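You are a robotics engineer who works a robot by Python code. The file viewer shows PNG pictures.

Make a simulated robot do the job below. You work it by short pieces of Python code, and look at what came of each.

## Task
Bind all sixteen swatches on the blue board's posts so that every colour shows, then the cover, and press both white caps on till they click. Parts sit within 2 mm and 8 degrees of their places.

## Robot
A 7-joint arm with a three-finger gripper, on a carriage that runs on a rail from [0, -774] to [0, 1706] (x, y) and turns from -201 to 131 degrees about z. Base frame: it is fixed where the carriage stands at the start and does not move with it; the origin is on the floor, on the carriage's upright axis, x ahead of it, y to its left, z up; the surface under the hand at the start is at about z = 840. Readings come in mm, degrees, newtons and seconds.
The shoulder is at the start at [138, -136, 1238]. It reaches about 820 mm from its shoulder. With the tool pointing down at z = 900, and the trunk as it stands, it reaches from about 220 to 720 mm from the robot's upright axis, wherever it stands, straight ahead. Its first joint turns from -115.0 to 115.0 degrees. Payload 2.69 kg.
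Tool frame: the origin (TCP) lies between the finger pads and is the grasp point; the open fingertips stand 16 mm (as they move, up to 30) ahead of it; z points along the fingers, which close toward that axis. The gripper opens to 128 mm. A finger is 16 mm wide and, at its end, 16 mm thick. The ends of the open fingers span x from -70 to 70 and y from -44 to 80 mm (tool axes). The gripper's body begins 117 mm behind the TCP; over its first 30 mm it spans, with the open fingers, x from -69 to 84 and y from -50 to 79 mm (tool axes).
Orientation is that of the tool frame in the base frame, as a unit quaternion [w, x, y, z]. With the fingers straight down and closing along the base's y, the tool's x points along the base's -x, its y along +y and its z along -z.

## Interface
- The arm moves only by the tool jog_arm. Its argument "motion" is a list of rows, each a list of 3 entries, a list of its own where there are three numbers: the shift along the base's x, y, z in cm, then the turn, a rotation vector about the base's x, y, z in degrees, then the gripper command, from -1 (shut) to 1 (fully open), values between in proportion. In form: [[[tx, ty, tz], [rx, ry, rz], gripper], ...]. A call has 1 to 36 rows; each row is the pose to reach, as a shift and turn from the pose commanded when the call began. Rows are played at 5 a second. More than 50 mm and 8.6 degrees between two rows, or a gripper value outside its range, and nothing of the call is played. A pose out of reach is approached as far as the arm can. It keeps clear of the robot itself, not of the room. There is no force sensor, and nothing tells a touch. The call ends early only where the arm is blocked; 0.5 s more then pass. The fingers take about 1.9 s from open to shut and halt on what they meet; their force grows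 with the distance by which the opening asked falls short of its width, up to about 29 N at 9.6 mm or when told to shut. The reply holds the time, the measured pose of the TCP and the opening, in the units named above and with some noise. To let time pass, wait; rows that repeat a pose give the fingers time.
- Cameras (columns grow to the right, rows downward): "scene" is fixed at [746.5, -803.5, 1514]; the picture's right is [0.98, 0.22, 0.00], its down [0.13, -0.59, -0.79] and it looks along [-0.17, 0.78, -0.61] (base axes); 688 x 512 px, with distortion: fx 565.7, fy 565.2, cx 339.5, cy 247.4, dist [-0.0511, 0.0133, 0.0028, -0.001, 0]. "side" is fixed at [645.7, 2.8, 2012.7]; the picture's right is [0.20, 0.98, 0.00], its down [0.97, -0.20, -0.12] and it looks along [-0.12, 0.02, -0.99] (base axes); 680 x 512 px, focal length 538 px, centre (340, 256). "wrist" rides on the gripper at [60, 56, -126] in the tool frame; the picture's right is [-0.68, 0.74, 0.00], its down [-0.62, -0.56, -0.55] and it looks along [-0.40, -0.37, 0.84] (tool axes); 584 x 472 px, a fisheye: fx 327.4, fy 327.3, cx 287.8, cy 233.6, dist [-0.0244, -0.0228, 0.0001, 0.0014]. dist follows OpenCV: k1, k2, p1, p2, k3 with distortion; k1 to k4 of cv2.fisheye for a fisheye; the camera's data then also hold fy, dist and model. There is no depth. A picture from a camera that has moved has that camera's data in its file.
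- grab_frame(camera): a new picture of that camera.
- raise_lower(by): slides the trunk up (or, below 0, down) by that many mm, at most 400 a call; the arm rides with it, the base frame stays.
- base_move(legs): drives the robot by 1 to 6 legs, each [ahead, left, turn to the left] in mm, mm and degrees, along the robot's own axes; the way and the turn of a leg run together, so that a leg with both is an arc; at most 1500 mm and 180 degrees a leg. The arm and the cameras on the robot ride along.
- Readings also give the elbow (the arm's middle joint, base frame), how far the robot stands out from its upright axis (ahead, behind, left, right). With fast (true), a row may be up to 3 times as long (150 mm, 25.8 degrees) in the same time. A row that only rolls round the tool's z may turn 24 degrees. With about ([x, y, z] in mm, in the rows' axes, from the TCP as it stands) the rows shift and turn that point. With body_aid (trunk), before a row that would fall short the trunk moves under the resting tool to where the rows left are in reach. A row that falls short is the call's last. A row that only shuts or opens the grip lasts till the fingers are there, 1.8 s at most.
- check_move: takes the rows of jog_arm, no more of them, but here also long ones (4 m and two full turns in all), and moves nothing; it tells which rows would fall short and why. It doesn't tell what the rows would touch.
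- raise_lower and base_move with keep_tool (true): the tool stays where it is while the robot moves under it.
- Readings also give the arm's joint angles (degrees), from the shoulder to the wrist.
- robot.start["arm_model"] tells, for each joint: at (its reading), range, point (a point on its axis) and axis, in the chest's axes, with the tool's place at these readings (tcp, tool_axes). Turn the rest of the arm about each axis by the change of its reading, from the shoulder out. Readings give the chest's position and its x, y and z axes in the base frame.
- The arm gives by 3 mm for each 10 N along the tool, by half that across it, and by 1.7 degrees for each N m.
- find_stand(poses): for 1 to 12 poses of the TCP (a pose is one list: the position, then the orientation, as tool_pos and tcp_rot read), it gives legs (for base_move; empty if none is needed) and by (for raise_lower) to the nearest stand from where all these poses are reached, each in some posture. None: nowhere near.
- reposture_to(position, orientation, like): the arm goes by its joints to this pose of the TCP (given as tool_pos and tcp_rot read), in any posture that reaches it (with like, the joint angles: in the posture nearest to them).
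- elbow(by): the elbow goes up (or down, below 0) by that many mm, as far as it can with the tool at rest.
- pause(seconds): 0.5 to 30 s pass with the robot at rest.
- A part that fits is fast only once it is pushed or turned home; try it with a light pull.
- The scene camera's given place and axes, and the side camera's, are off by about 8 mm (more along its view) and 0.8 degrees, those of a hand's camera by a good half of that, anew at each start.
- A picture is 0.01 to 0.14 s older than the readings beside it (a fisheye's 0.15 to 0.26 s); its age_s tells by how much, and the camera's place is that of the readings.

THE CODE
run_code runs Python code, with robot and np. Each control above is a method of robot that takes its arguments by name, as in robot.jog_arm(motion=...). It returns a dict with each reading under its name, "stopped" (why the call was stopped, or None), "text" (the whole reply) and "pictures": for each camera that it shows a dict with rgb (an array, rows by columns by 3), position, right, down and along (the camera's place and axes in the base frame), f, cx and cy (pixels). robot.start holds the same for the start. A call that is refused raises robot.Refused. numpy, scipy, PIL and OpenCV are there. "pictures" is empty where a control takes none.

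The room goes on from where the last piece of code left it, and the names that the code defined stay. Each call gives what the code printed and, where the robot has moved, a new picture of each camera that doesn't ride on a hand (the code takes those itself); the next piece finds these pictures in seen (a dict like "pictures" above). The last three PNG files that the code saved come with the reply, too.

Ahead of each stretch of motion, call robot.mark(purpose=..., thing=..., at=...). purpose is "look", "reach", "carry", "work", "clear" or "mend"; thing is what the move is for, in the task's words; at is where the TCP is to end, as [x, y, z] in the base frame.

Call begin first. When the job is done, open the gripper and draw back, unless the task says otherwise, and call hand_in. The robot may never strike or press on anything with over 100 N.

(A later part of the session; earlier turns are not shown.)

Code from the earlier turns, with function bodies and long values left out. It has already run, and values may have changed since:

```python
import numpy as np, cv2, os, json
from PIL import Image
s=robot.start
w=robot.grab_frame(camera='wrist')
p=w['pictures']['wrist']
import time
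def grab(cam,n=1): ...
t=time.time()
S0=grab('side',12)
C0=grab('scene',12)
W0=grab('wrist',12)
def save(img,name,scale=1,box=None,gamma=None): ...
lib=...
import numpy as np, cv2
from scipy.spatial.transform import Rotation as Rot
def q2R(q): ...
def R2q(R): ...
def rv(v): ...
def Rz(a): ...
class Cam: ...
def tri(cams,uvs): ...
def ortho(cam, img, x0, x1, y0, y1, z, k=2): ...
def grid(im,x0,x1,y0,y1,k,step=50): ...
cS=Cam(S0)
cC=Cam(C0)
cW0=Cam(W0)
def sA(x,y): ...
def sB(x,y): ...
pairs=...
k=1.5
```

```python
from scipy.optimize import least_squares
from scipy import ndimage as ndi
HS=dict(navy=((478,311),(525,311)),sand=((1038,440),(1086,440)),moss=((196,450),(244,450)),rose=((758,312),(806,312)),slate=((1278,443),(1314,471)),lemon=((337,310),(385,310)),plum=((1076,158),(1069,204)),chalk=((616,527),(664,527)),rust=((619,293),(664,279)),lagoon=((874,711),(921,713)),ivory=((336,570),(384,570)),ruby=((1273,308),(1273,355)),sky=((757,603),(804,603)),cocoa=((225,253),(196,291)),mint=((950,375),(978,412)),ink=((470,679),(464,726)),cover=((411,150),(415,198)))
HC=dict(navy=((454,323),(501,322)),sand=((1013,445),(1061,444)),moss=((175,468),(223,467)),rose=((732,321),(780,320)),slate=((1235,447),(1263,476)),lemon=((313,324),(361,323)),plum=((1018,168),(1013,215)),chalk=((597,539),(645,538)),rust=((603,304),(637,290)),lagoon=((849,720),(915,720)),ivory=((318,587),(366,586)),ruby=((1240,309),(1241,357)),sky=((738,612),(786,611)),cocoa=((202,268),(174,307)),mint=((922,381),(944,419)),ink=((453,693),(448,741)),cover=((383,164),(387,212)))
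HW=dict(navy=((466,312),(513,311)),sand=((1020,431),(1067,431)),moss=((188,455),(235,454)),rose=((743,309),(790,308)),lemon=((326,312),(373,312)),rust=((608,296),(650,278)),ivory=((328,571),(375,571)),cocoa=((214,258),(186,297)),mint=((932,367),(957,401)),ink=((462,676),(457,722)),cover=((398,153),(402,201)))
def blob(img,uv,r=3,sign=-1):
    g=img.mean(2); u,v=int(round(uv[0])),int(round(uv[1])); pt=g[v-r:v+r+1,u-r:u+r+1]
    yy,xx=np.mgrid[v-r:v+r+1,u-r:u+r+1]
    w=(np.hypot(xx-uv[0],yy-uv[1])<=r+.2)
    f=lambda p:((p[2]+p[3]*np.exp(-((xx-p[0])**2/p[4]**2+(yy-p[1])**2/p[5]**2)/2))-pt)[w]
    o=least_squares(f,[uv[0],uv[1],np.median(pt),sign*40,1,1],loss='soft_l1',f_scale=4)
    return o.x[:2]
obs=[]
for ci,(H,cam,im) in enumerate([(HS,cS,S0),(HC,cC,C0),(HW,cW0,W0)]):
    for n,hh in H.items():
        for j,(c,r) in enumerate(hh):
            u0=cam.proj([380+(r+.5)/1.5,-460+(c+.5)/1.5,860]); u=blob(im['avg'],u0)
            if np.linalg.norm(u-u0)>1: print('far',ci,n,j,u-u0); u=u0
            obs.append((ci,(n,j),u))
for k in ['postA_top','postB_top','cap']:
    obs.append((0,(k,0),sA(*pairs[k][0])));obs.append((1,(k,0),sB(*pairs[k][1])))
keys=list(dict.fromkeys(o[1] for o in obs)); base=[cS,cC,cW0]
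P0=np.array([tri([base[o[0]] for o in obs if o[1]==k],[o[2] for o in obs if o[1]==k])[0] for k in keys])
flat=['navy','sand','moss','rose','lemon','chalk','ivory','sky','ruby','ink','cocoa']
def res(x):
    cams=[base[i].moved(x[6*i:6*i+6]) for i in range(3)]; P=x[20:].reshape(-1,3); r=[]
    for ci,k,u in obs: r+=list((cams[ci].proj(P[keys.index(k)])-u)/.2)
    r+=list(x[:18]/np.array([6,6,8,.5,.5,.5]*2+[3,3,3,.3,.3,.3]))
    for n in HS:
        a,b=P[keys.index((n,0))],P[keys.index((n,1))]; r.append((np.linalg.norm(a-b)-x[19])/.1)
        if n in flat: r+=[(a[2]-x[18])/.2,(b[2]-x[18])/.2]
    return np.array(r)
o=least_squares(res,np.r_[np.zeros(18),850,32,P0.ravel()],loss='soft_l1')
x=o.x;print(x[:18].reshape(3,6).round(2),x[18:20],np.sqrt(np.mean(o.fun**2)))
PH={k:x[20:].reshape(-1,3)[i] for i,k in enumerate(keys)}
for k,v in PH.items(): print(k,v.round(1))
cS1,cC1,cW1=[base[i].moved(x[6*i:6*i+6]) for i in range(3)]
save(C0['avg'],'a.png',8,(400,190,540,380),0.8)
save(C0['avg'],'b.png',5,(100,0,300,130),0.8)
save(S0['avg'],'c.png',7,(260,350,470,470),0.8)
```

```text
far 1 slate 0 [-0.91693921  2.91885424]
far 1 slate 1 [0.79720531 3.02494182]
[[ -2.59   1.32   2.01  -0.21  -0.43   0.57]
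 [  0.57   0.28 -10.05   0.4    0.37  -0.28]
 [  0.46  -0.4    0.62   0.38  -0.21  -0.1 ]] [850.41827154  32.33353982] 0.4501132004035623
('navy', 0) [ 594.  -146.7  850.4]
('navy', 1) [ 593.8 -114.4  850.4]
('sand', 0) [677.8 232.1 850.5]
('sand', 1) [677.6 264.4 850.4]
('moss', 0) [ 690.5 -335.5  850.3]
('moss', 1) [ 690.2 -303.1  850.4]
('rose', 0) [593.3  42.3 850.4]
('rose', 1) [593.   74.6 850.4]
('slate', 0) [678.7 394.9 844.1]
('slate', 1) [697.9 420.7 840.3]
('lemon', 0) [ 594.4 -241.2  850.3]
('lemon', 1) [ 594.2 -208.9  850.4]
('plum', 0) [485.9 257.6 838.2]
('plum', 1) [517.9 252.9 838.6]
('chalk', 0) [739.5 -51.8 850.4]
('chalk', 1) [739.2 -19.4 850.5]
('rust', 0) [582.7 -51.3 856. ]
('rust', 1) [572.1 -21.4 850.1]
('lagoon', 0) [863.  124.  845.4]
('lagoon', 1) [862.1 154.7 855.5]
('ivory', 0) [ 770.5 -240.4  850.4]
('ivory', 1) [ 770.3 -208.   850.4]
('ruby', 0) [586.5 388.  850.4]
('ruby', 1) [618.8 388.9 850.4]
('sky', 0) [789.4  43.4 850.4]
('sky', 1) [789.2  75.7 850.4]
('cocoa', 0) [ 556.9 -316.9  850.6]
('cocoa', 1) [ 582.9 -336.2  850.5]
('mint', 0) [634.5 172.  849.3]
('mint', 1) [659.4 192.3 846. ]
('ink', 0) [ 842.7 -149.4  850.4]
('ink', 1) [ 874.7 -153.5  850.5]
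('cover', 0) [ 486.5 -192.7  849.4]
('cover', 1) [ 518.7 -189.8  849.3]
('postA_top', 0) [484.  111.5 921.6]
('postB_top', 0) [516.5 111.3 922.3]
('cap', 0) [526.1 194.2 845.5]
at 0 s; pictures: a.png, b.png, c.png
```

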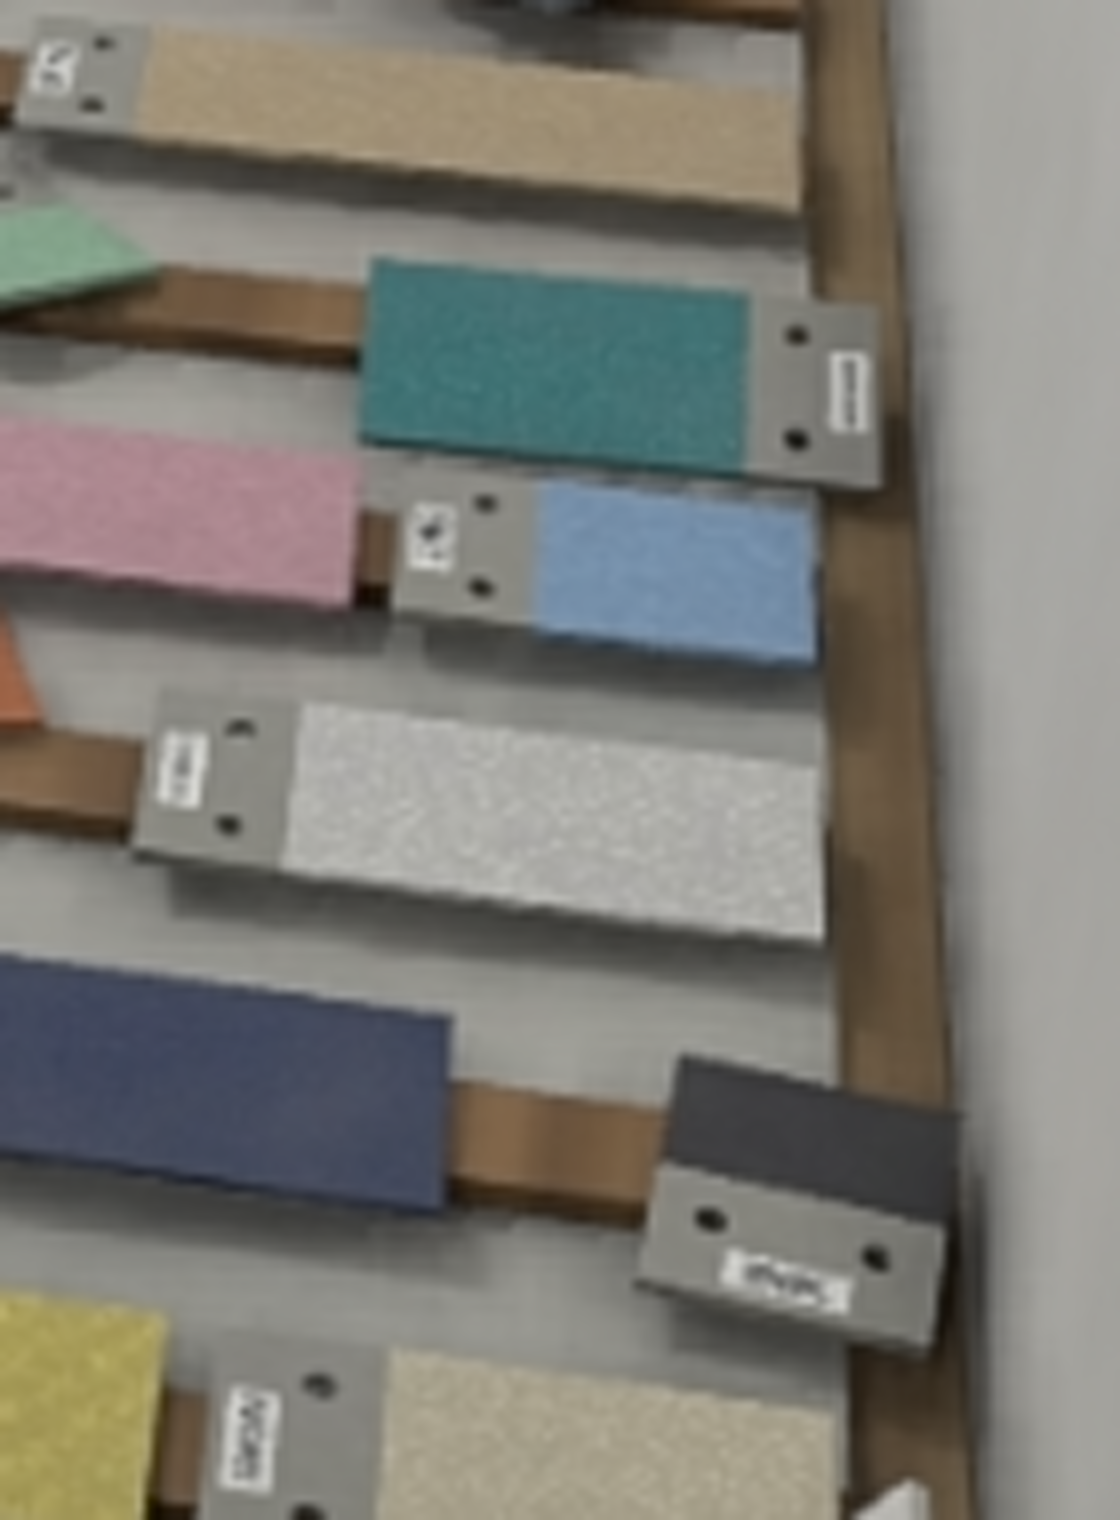

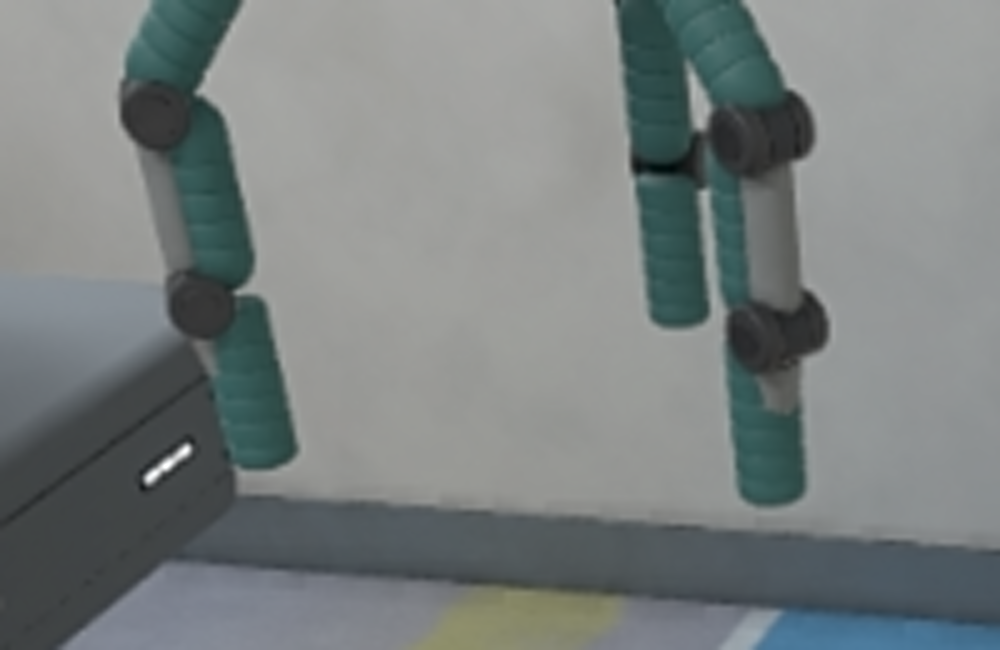

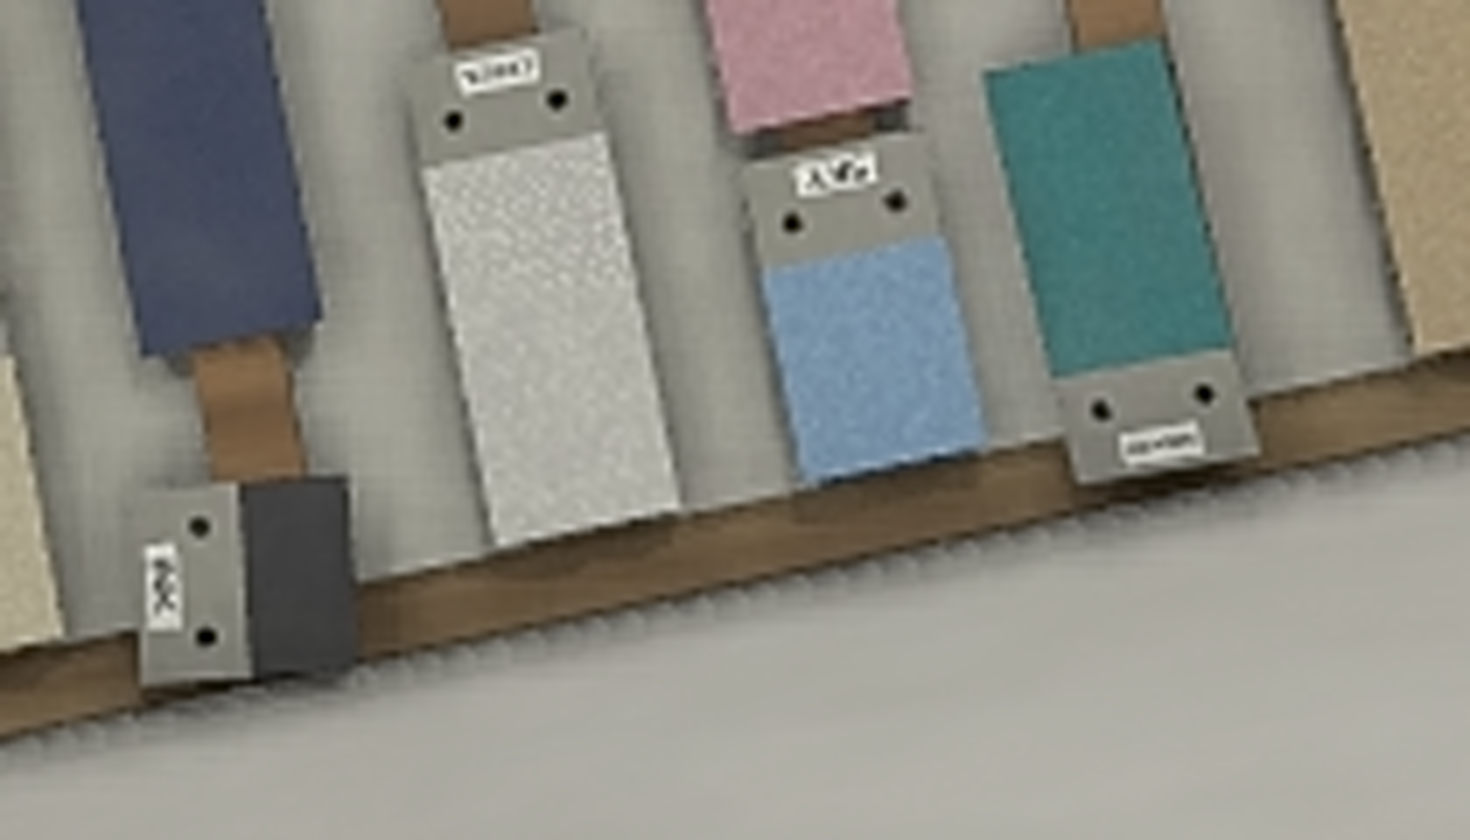

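```python
save(S0['avg'],'a.png',6,(60,330,260,512),0.9)
save(C0['avg'],'b.png',6,(330,340,560,512),0.9)
save(W0['avg'],'c.png',6,(200,200,400,380),0.9)
AM=robot.start['arm_model']
def fk(q):
    R=np.eye(3);t=np.zeros(3);pts=[]
    for i in range(7):
        p=np.array(AM['point'][i]);a=np.array(AM['axis'][i]);a=a/np.linalg.norm(a)
        pts.append(R@p+t)
        Ri=rv(a*(q[i]-AM['at'][i])); t=R@(p-Ri@p)+t; R=R@Ri
    return R@np.array(AM['tcp'])+t, R@np.array(AM['tool_axes']).T, np.array(pts)
print(fk(AM['at'])[:2])
for d in [(17,20,-38),(24,20,-38),(26,20,-38),(28,20,-38),(24,44,-38),(25,-12,-38)]:
    r=robot.check_move(motion=[[list(d),[0,0,0],1]]); print(d,r['text'])
```

```text
(array([ 465. , -194.7,   19. ]), array([[-1.   ,  0.001,  0.001],
       [ 0.001,  1.   ,  0.001],
       [-0.001,  0.001, -1.   ]]))
(17, 20, -38) every row is in reach
(24, 20, -38) every row is in reach
(26, 20, -38) every row is in reach
(28, 20, -38) would fall short: row 1 (row 1: the arm can't take that pose from this posture; short by 13.0 mm and 0.0 degrees; no clear posture reaches the last pose from here; it does with the tool turned by [11.0, -11.0, 0.0] degrees about the base axes; with body_aid the robot looks for a place from which the rows are in reach)
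(24, 44, -38) would fall short: row 1 (row 1: the arm can't take that pose from this posture; short by 19.0 mm and 0.0 degrees; no clear posture reaches the last pose from here; it does with the tool turned by [11.0, -11.0, 0.0] degrees about the base axes; with body_aid the robot looks for a place from which the rows are in reach)
(25, -12, -38) would fall short: row 1 (row 1: the arm is stretched; short by 75.0 mm and 0.0 degrees; no clear posture reaches the last pose from here; it does with the tool turned by [-11.0, -11.0, 0.0] degrees about the base axes; with body_aid the robot looks for a place from which the rows are in reach)
at 0 s; pictures: scene, side, a.png, b.png, c.png
```

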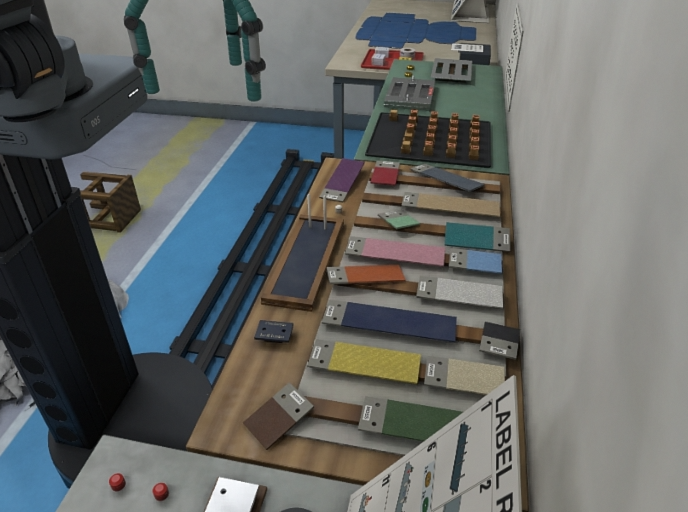

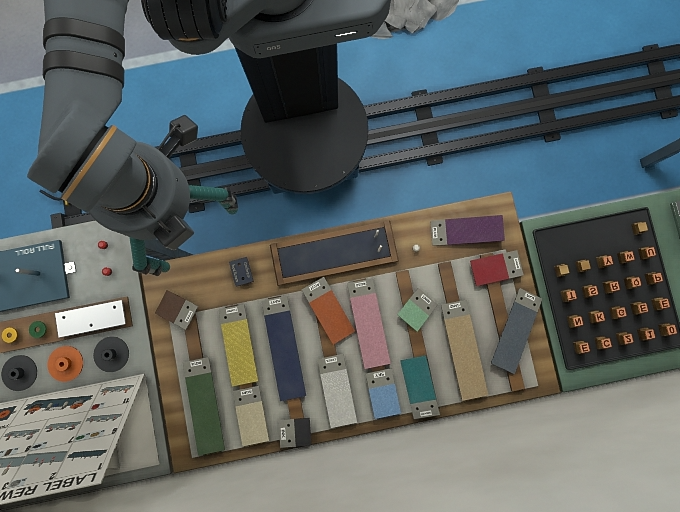

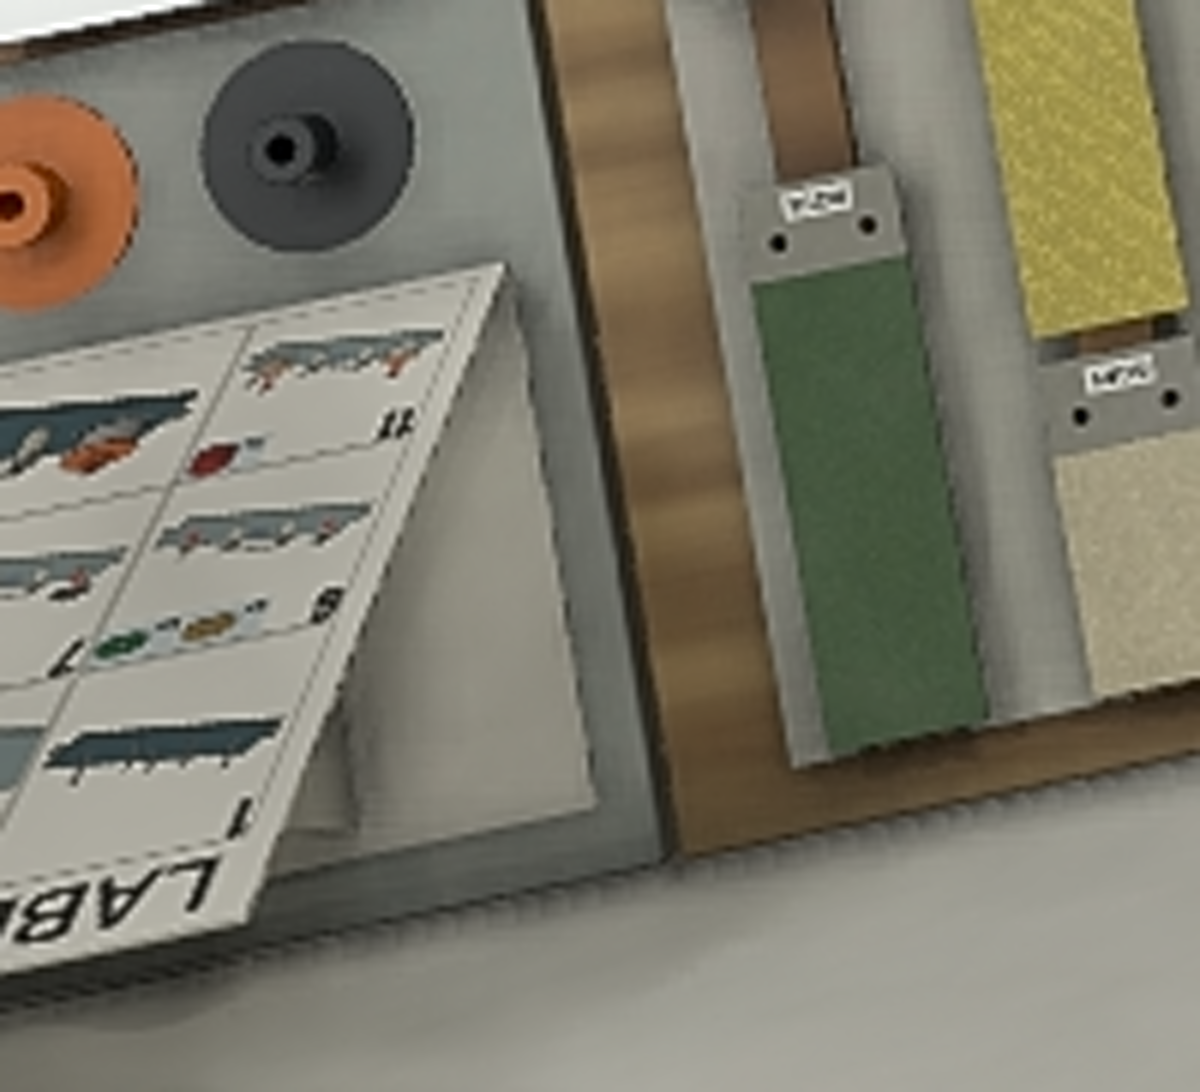

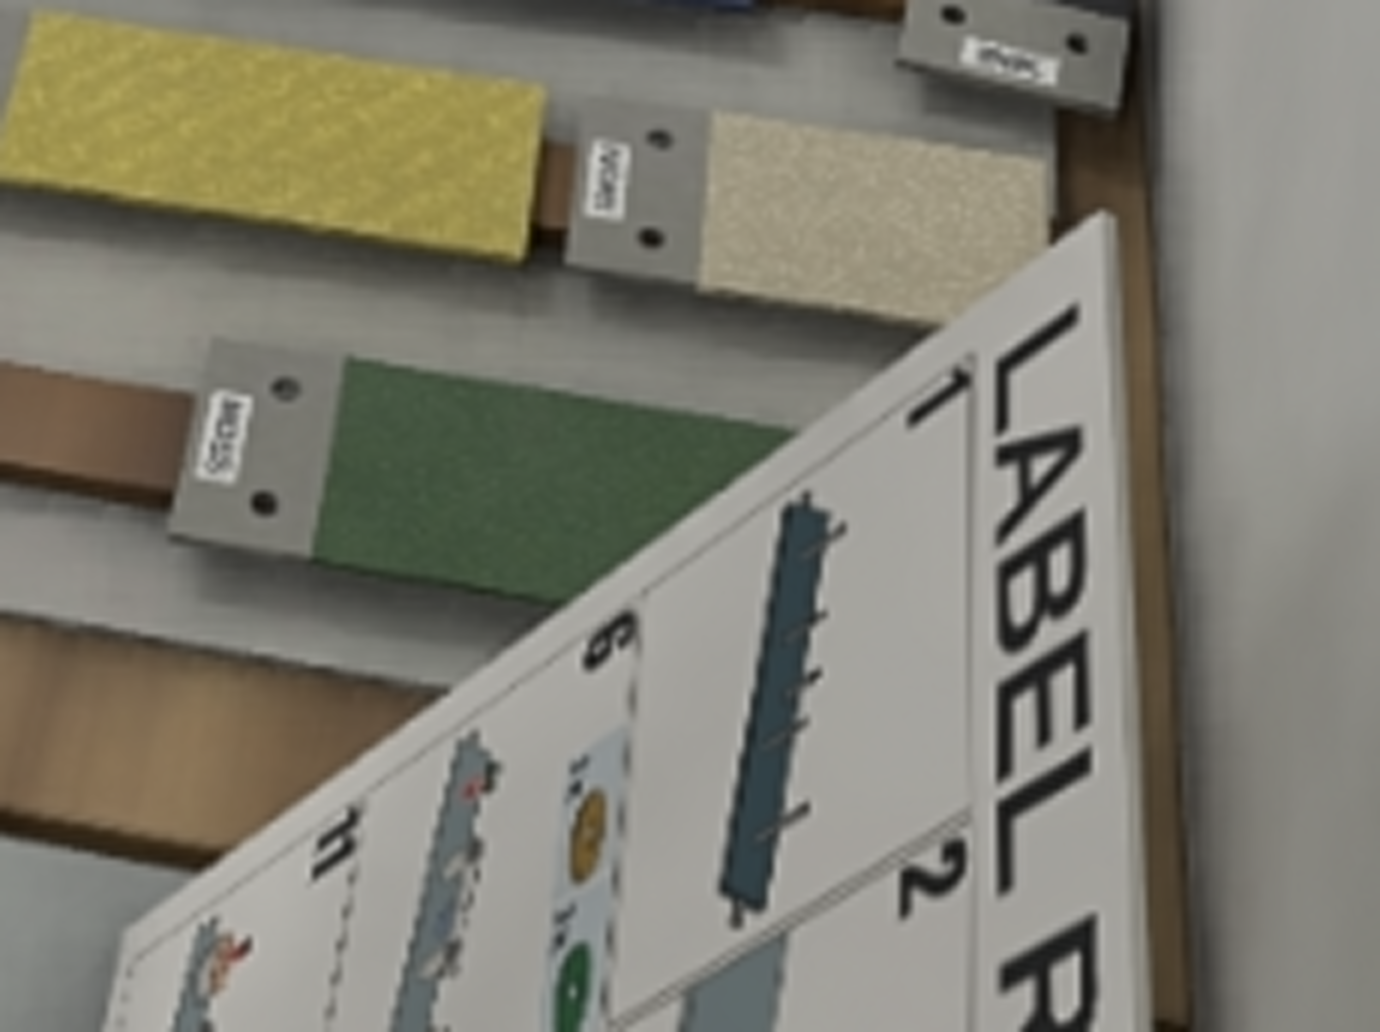

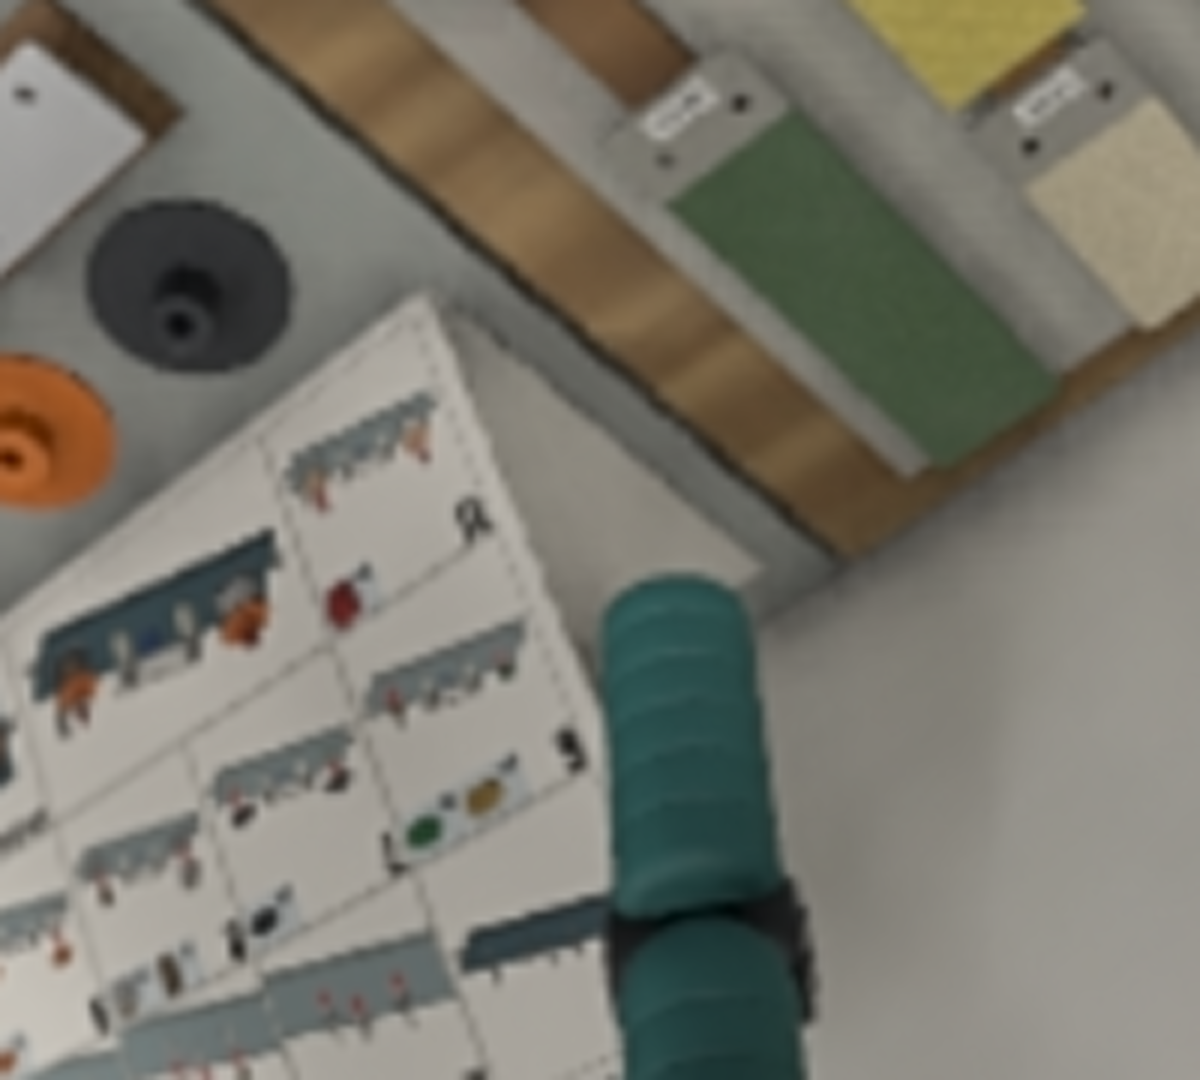

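```python
def cp(x,y,box,k): return np.array([box[0]+(x+.5)/k-.5,box[1]+(y+.5)/k-.5])
print('sign top',tri([cS1,cC1],[cp(247,918,(60,330),6),cp(1105,213,(330,340),6)]))
print('sign bot',tri([cS1,cC1,cW1],[cp(502,264,(60,330),6),cp(125,928,(330,340),6),cp(420,295,(200,200),6)]))
print('table corner far',tri([cS1,cW1],[cp(688,855,(60,330),6),cp(855,555,(200,200),6)]))
print('mat corner',tri([cS1,cW1],[cp(793,767,(60,330),6),cp(910,477,(200,200),6)]))
print('tablec',tri([cS1,cC1],[sA(1208,14),sB(357,126)]))
for k in ['postA_bot','postB_bot','plumc1','plumc2','plumc3']: print(k,tri([cS1,cC1],[sA(*pairs[k][0]),sB(*pairs[k][1])]))
print('frame corner top',tri([cS1,cC1],[sA(303,566),sB(533,735)]))
print('rail top corner',tri([cS1,cC1],[sA(293,660),sB(643,785)]), 'rail bottom', cC1.ray(sB(643,805)))
k=4
save(grid(ortho(cS1,S0['avg'],430,620,-230,160,842,k),430,620,-230,160,k,10),'a.png')
save(grid(ortho(cC1,C0['avg'],430,620,-230,160,842,k),430,620,-230,160,k,10),'b.png')
k=1.5
save(grid(ortho(cS1,S0['avg'],400,930,-460,480,850.4,k),400,930,-460,480,k),'c.png')
```

```text
sign top (array([ 830.44355857, -434.7952262 , 1098.16403489]), [array([-0.02, -0.36]), array([0.62, 0.01])])
sign bot (array([ 678.84602393, -437.18430214,  840.98356343]), [array([-0.59,  0.11]), array([-0.06, -0.11]), array([ 0.4 , -0.37])])
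table corner far (array([ 894.39925507, -406.05017592,  832.85918874]), [array([-0.02,  0.  ]), array([ 0.02, -0.01])])
mat corner (array([ 870.83450079, -362.81445885,  838.88845205]), [array([ 0.01, -0.  ]), array([-0.01,  0.01])])
tablec (array([441.46665628, 431.60766729, 831.20427173]), [array([-0.08, -0.19]), array([0.18, 0.02])])
postA_bot (array([484.67119525, 110.67739697, 841.71782791]), [array([0.03, 0.07]), array([-0.08, -0.01])])
postB_bot (array([516.18485723, 112.29695384, 840.75633857]), [array([-0.14, -0.35]), array([0.41, 0.03])])
plumc1 (array([492.91119514, 392.97963328, 854.28758737]), [array([-0.08, -0.2 ]), array([0.19, 0.01])])
plumc2 (array([548.86008451, 383.7752261 , 856.83986667]), [array([0.  , 0.01]), array([-0.01, -0.  ])])
plumc3 (array([527.13417595, 232.72957467, 837.11076179]), [array([0.16, 0.4 ]), array([-0.43, -0.03])])
frame corner top (array([546.0854569 , 148.48777488, 847.58842291]), [array([-0.04, -0.1 ]), array([0.11, 0.01])])
rail top corner (array([570.63336688, 141.02241691, 843.49483612]), [array([-0.01, -0.03]), array([0.03, 0.  ])]) rail bottom [-0.15099976  0.80802833 -0.56946404]
at 0 s; pictures: a.png, b.png, c.png
```

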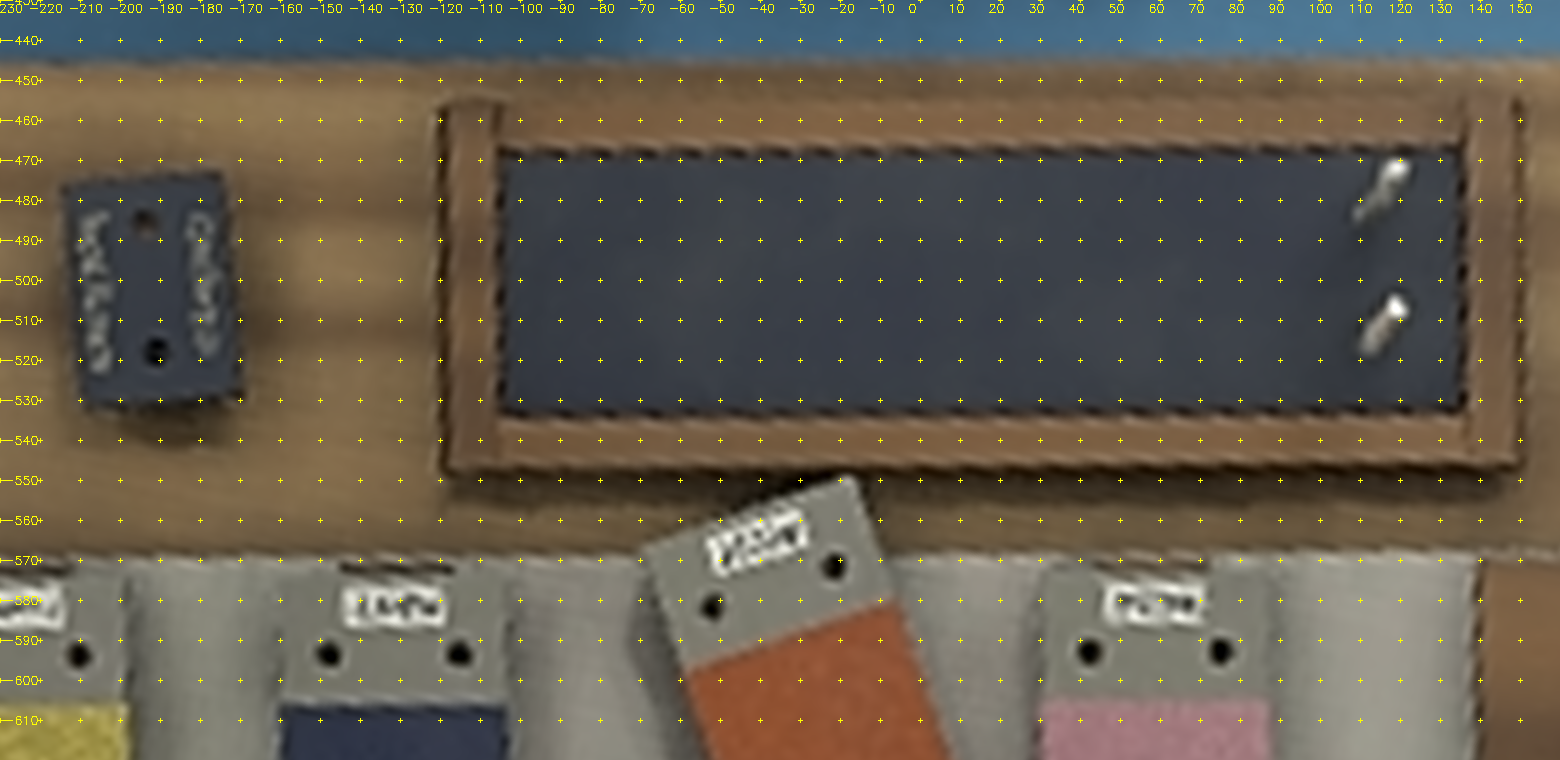

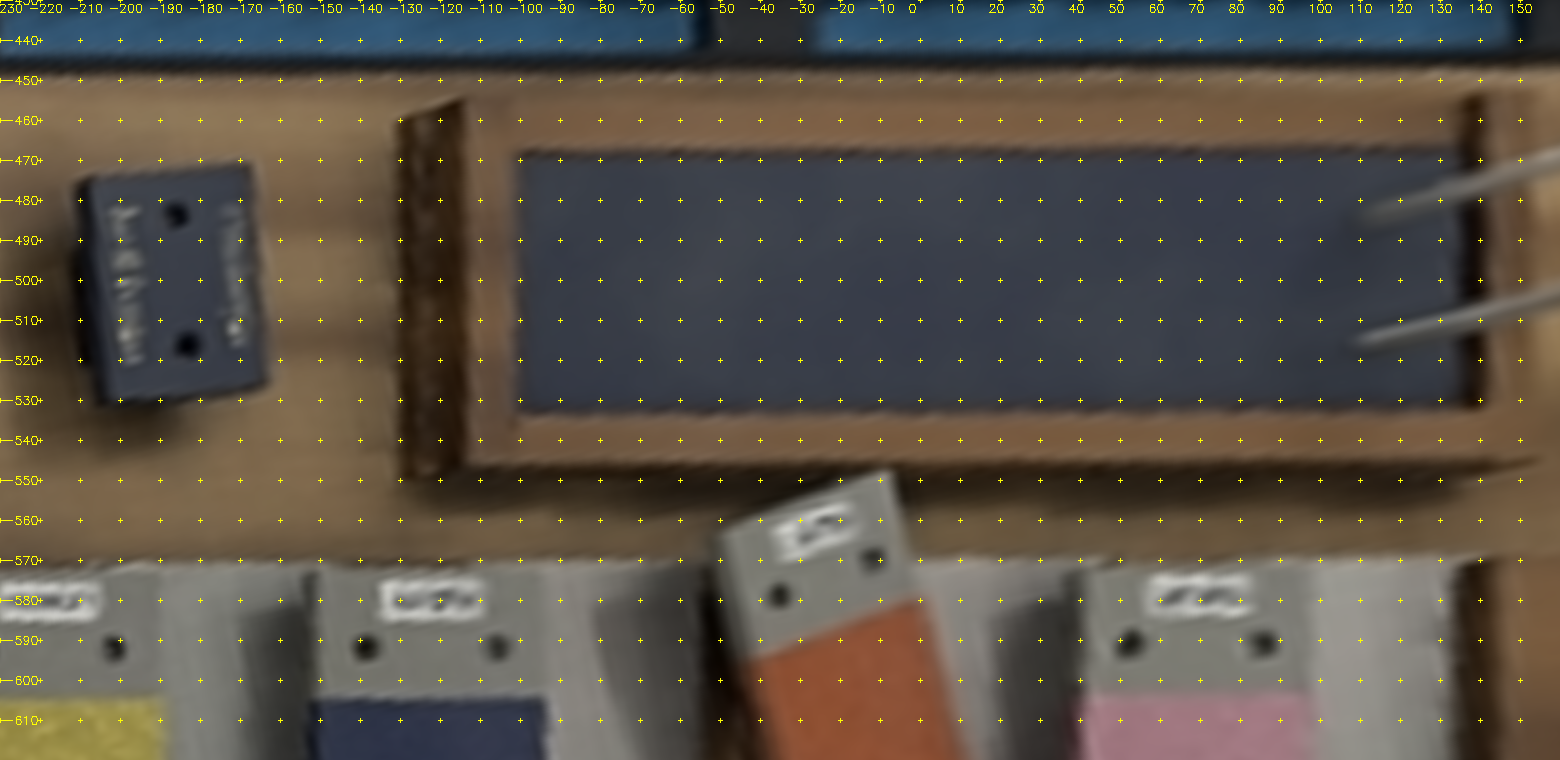

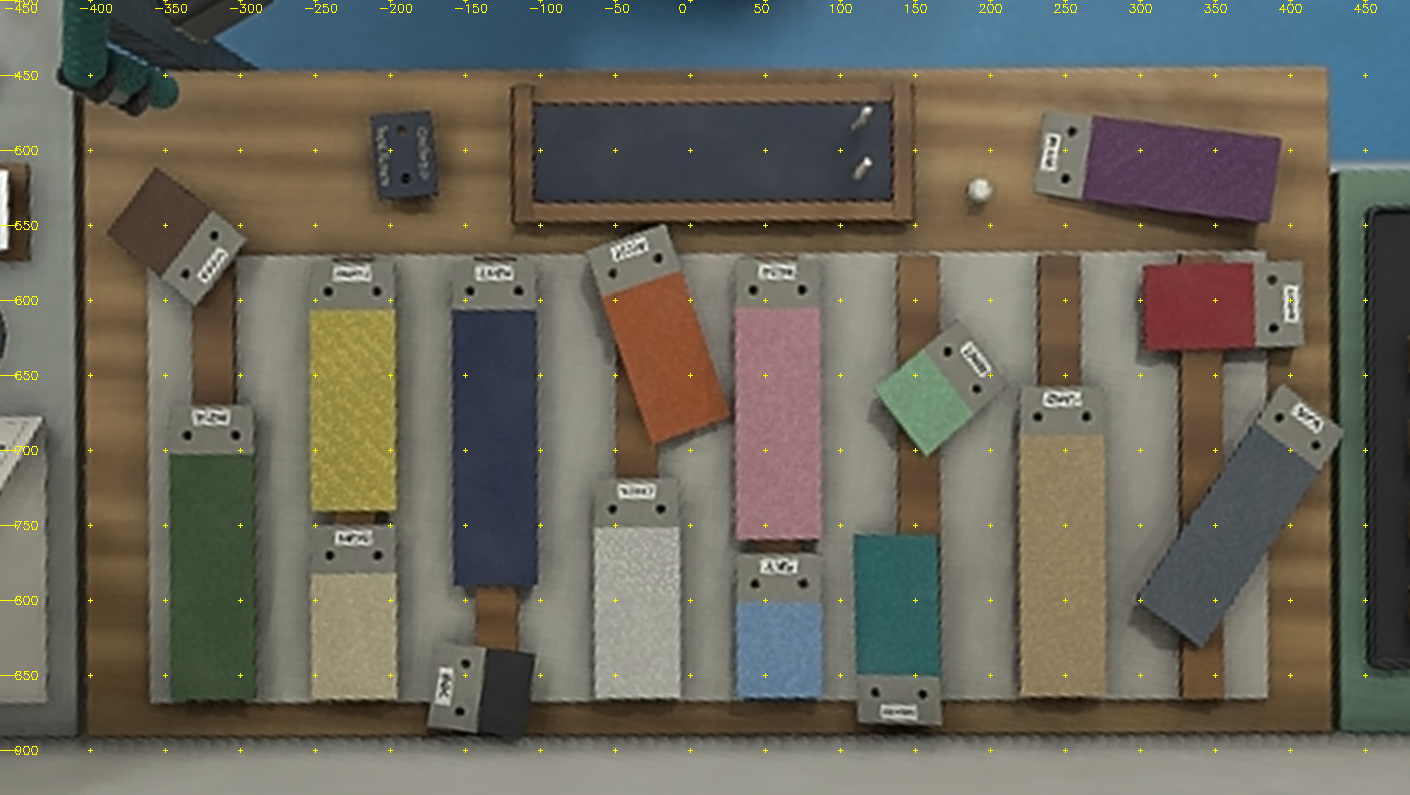

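```python
g=robot.grab_frame(camera='wrist');print(g['text'],g['taken'])
for i in range(3):
    p=robot.grab_frame(camera='wrist')['pictures']['wrist'];print(p['position'],p['right'],p['down'],p['along'])
T0=np.array(robot.start['tool_pos']);R0=q2R(robot.start['tcp_rot'])
print('cam in tool',R0.T@(cW0.pos-T0)); print((R0.T@cW0.R).T.round(4))
def draw(img,cam,polys,k=1,box=None,col=(255,0,0),gamma=None):
    if box is None: box=(0,0,img.shape[1],img.shape[0])
    im=img[box[1]:box[3],box[0]:box[2]].astype(np.float32)
    if gamma: im=255*(im/255)**gamma
    im=np.ascontiguousarray(np.clip(cv2.resize(im,None,fx=k,fy=k,interpolation=cv2.INTER_CUBIC),0,255).astype(np.uint8))
    for P in polys:
        c=col
        if isinstance(P,tuple): P,c=P
        uv=(cam.proj(P)-np.array(box[:2])+.5)*k-.5
        cv2.polylines(im,[np.round(uv*16).astype(np.int32)],False,c,1,cv2.LINE_AA,4)
    return im
def circ(c,r,n=33):
    a=np.linspace(0,2*np.pi,n); return np.array(c)+np.stack([r*np.cos(a),r*np.sin(a),0*a],1)
FA=np.radians([90,-30,210])
def fing(r,zt): return [circ([r*np.cos(a),r*np.sin(a),z],8) for a in FA for z in (zt,zt-15,zt-30)]
pol=[T0+P@R0.T for P in fing(72,16)]
save(draw(W0['avg'],cW1,pol,2.5,gamma=.8),'a.png')
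save(draw(C0['avg'],cC1,pol,6,(100,0,300,130),gamma=.8),'b.png')
save(draw(S0['avg'],cS1,pol,7,(100,150,280,300),gamma=.8),'c.png')
```

```text
taken 
[ 403.7 -138.7 1401.6] [6.757e-01 7.372e-01 2.000e-04] [ 0.6162 -0.5651  0.5486] [ 0.4045 -0.3706 -0.8361]
[ 403.7 -138.7 1401.6] [6.757e-01 7.372e-01 2.000e-04] [ 0.6162 -0.5651  0.5486] [ 0.4045 -0.3706 -0.8361]
[ 403.7 -138.7 1401.6] [6.757e-01 7.372e-01 2.000e-04] [ 0.6162 -0.5651  0.5486] [ 0.4045 -0.3706 -0.8361]
cam in tool [  62.06431221   56.32394743 -124.11174036]
[[-0.6743  0.7385  0.0026]
 [-0.6185 -0.5627 -0.5485]
 [-0.4036 -0.3714  0.8362]]
at 0 s; pictures: a.png, b.png, c.png
```

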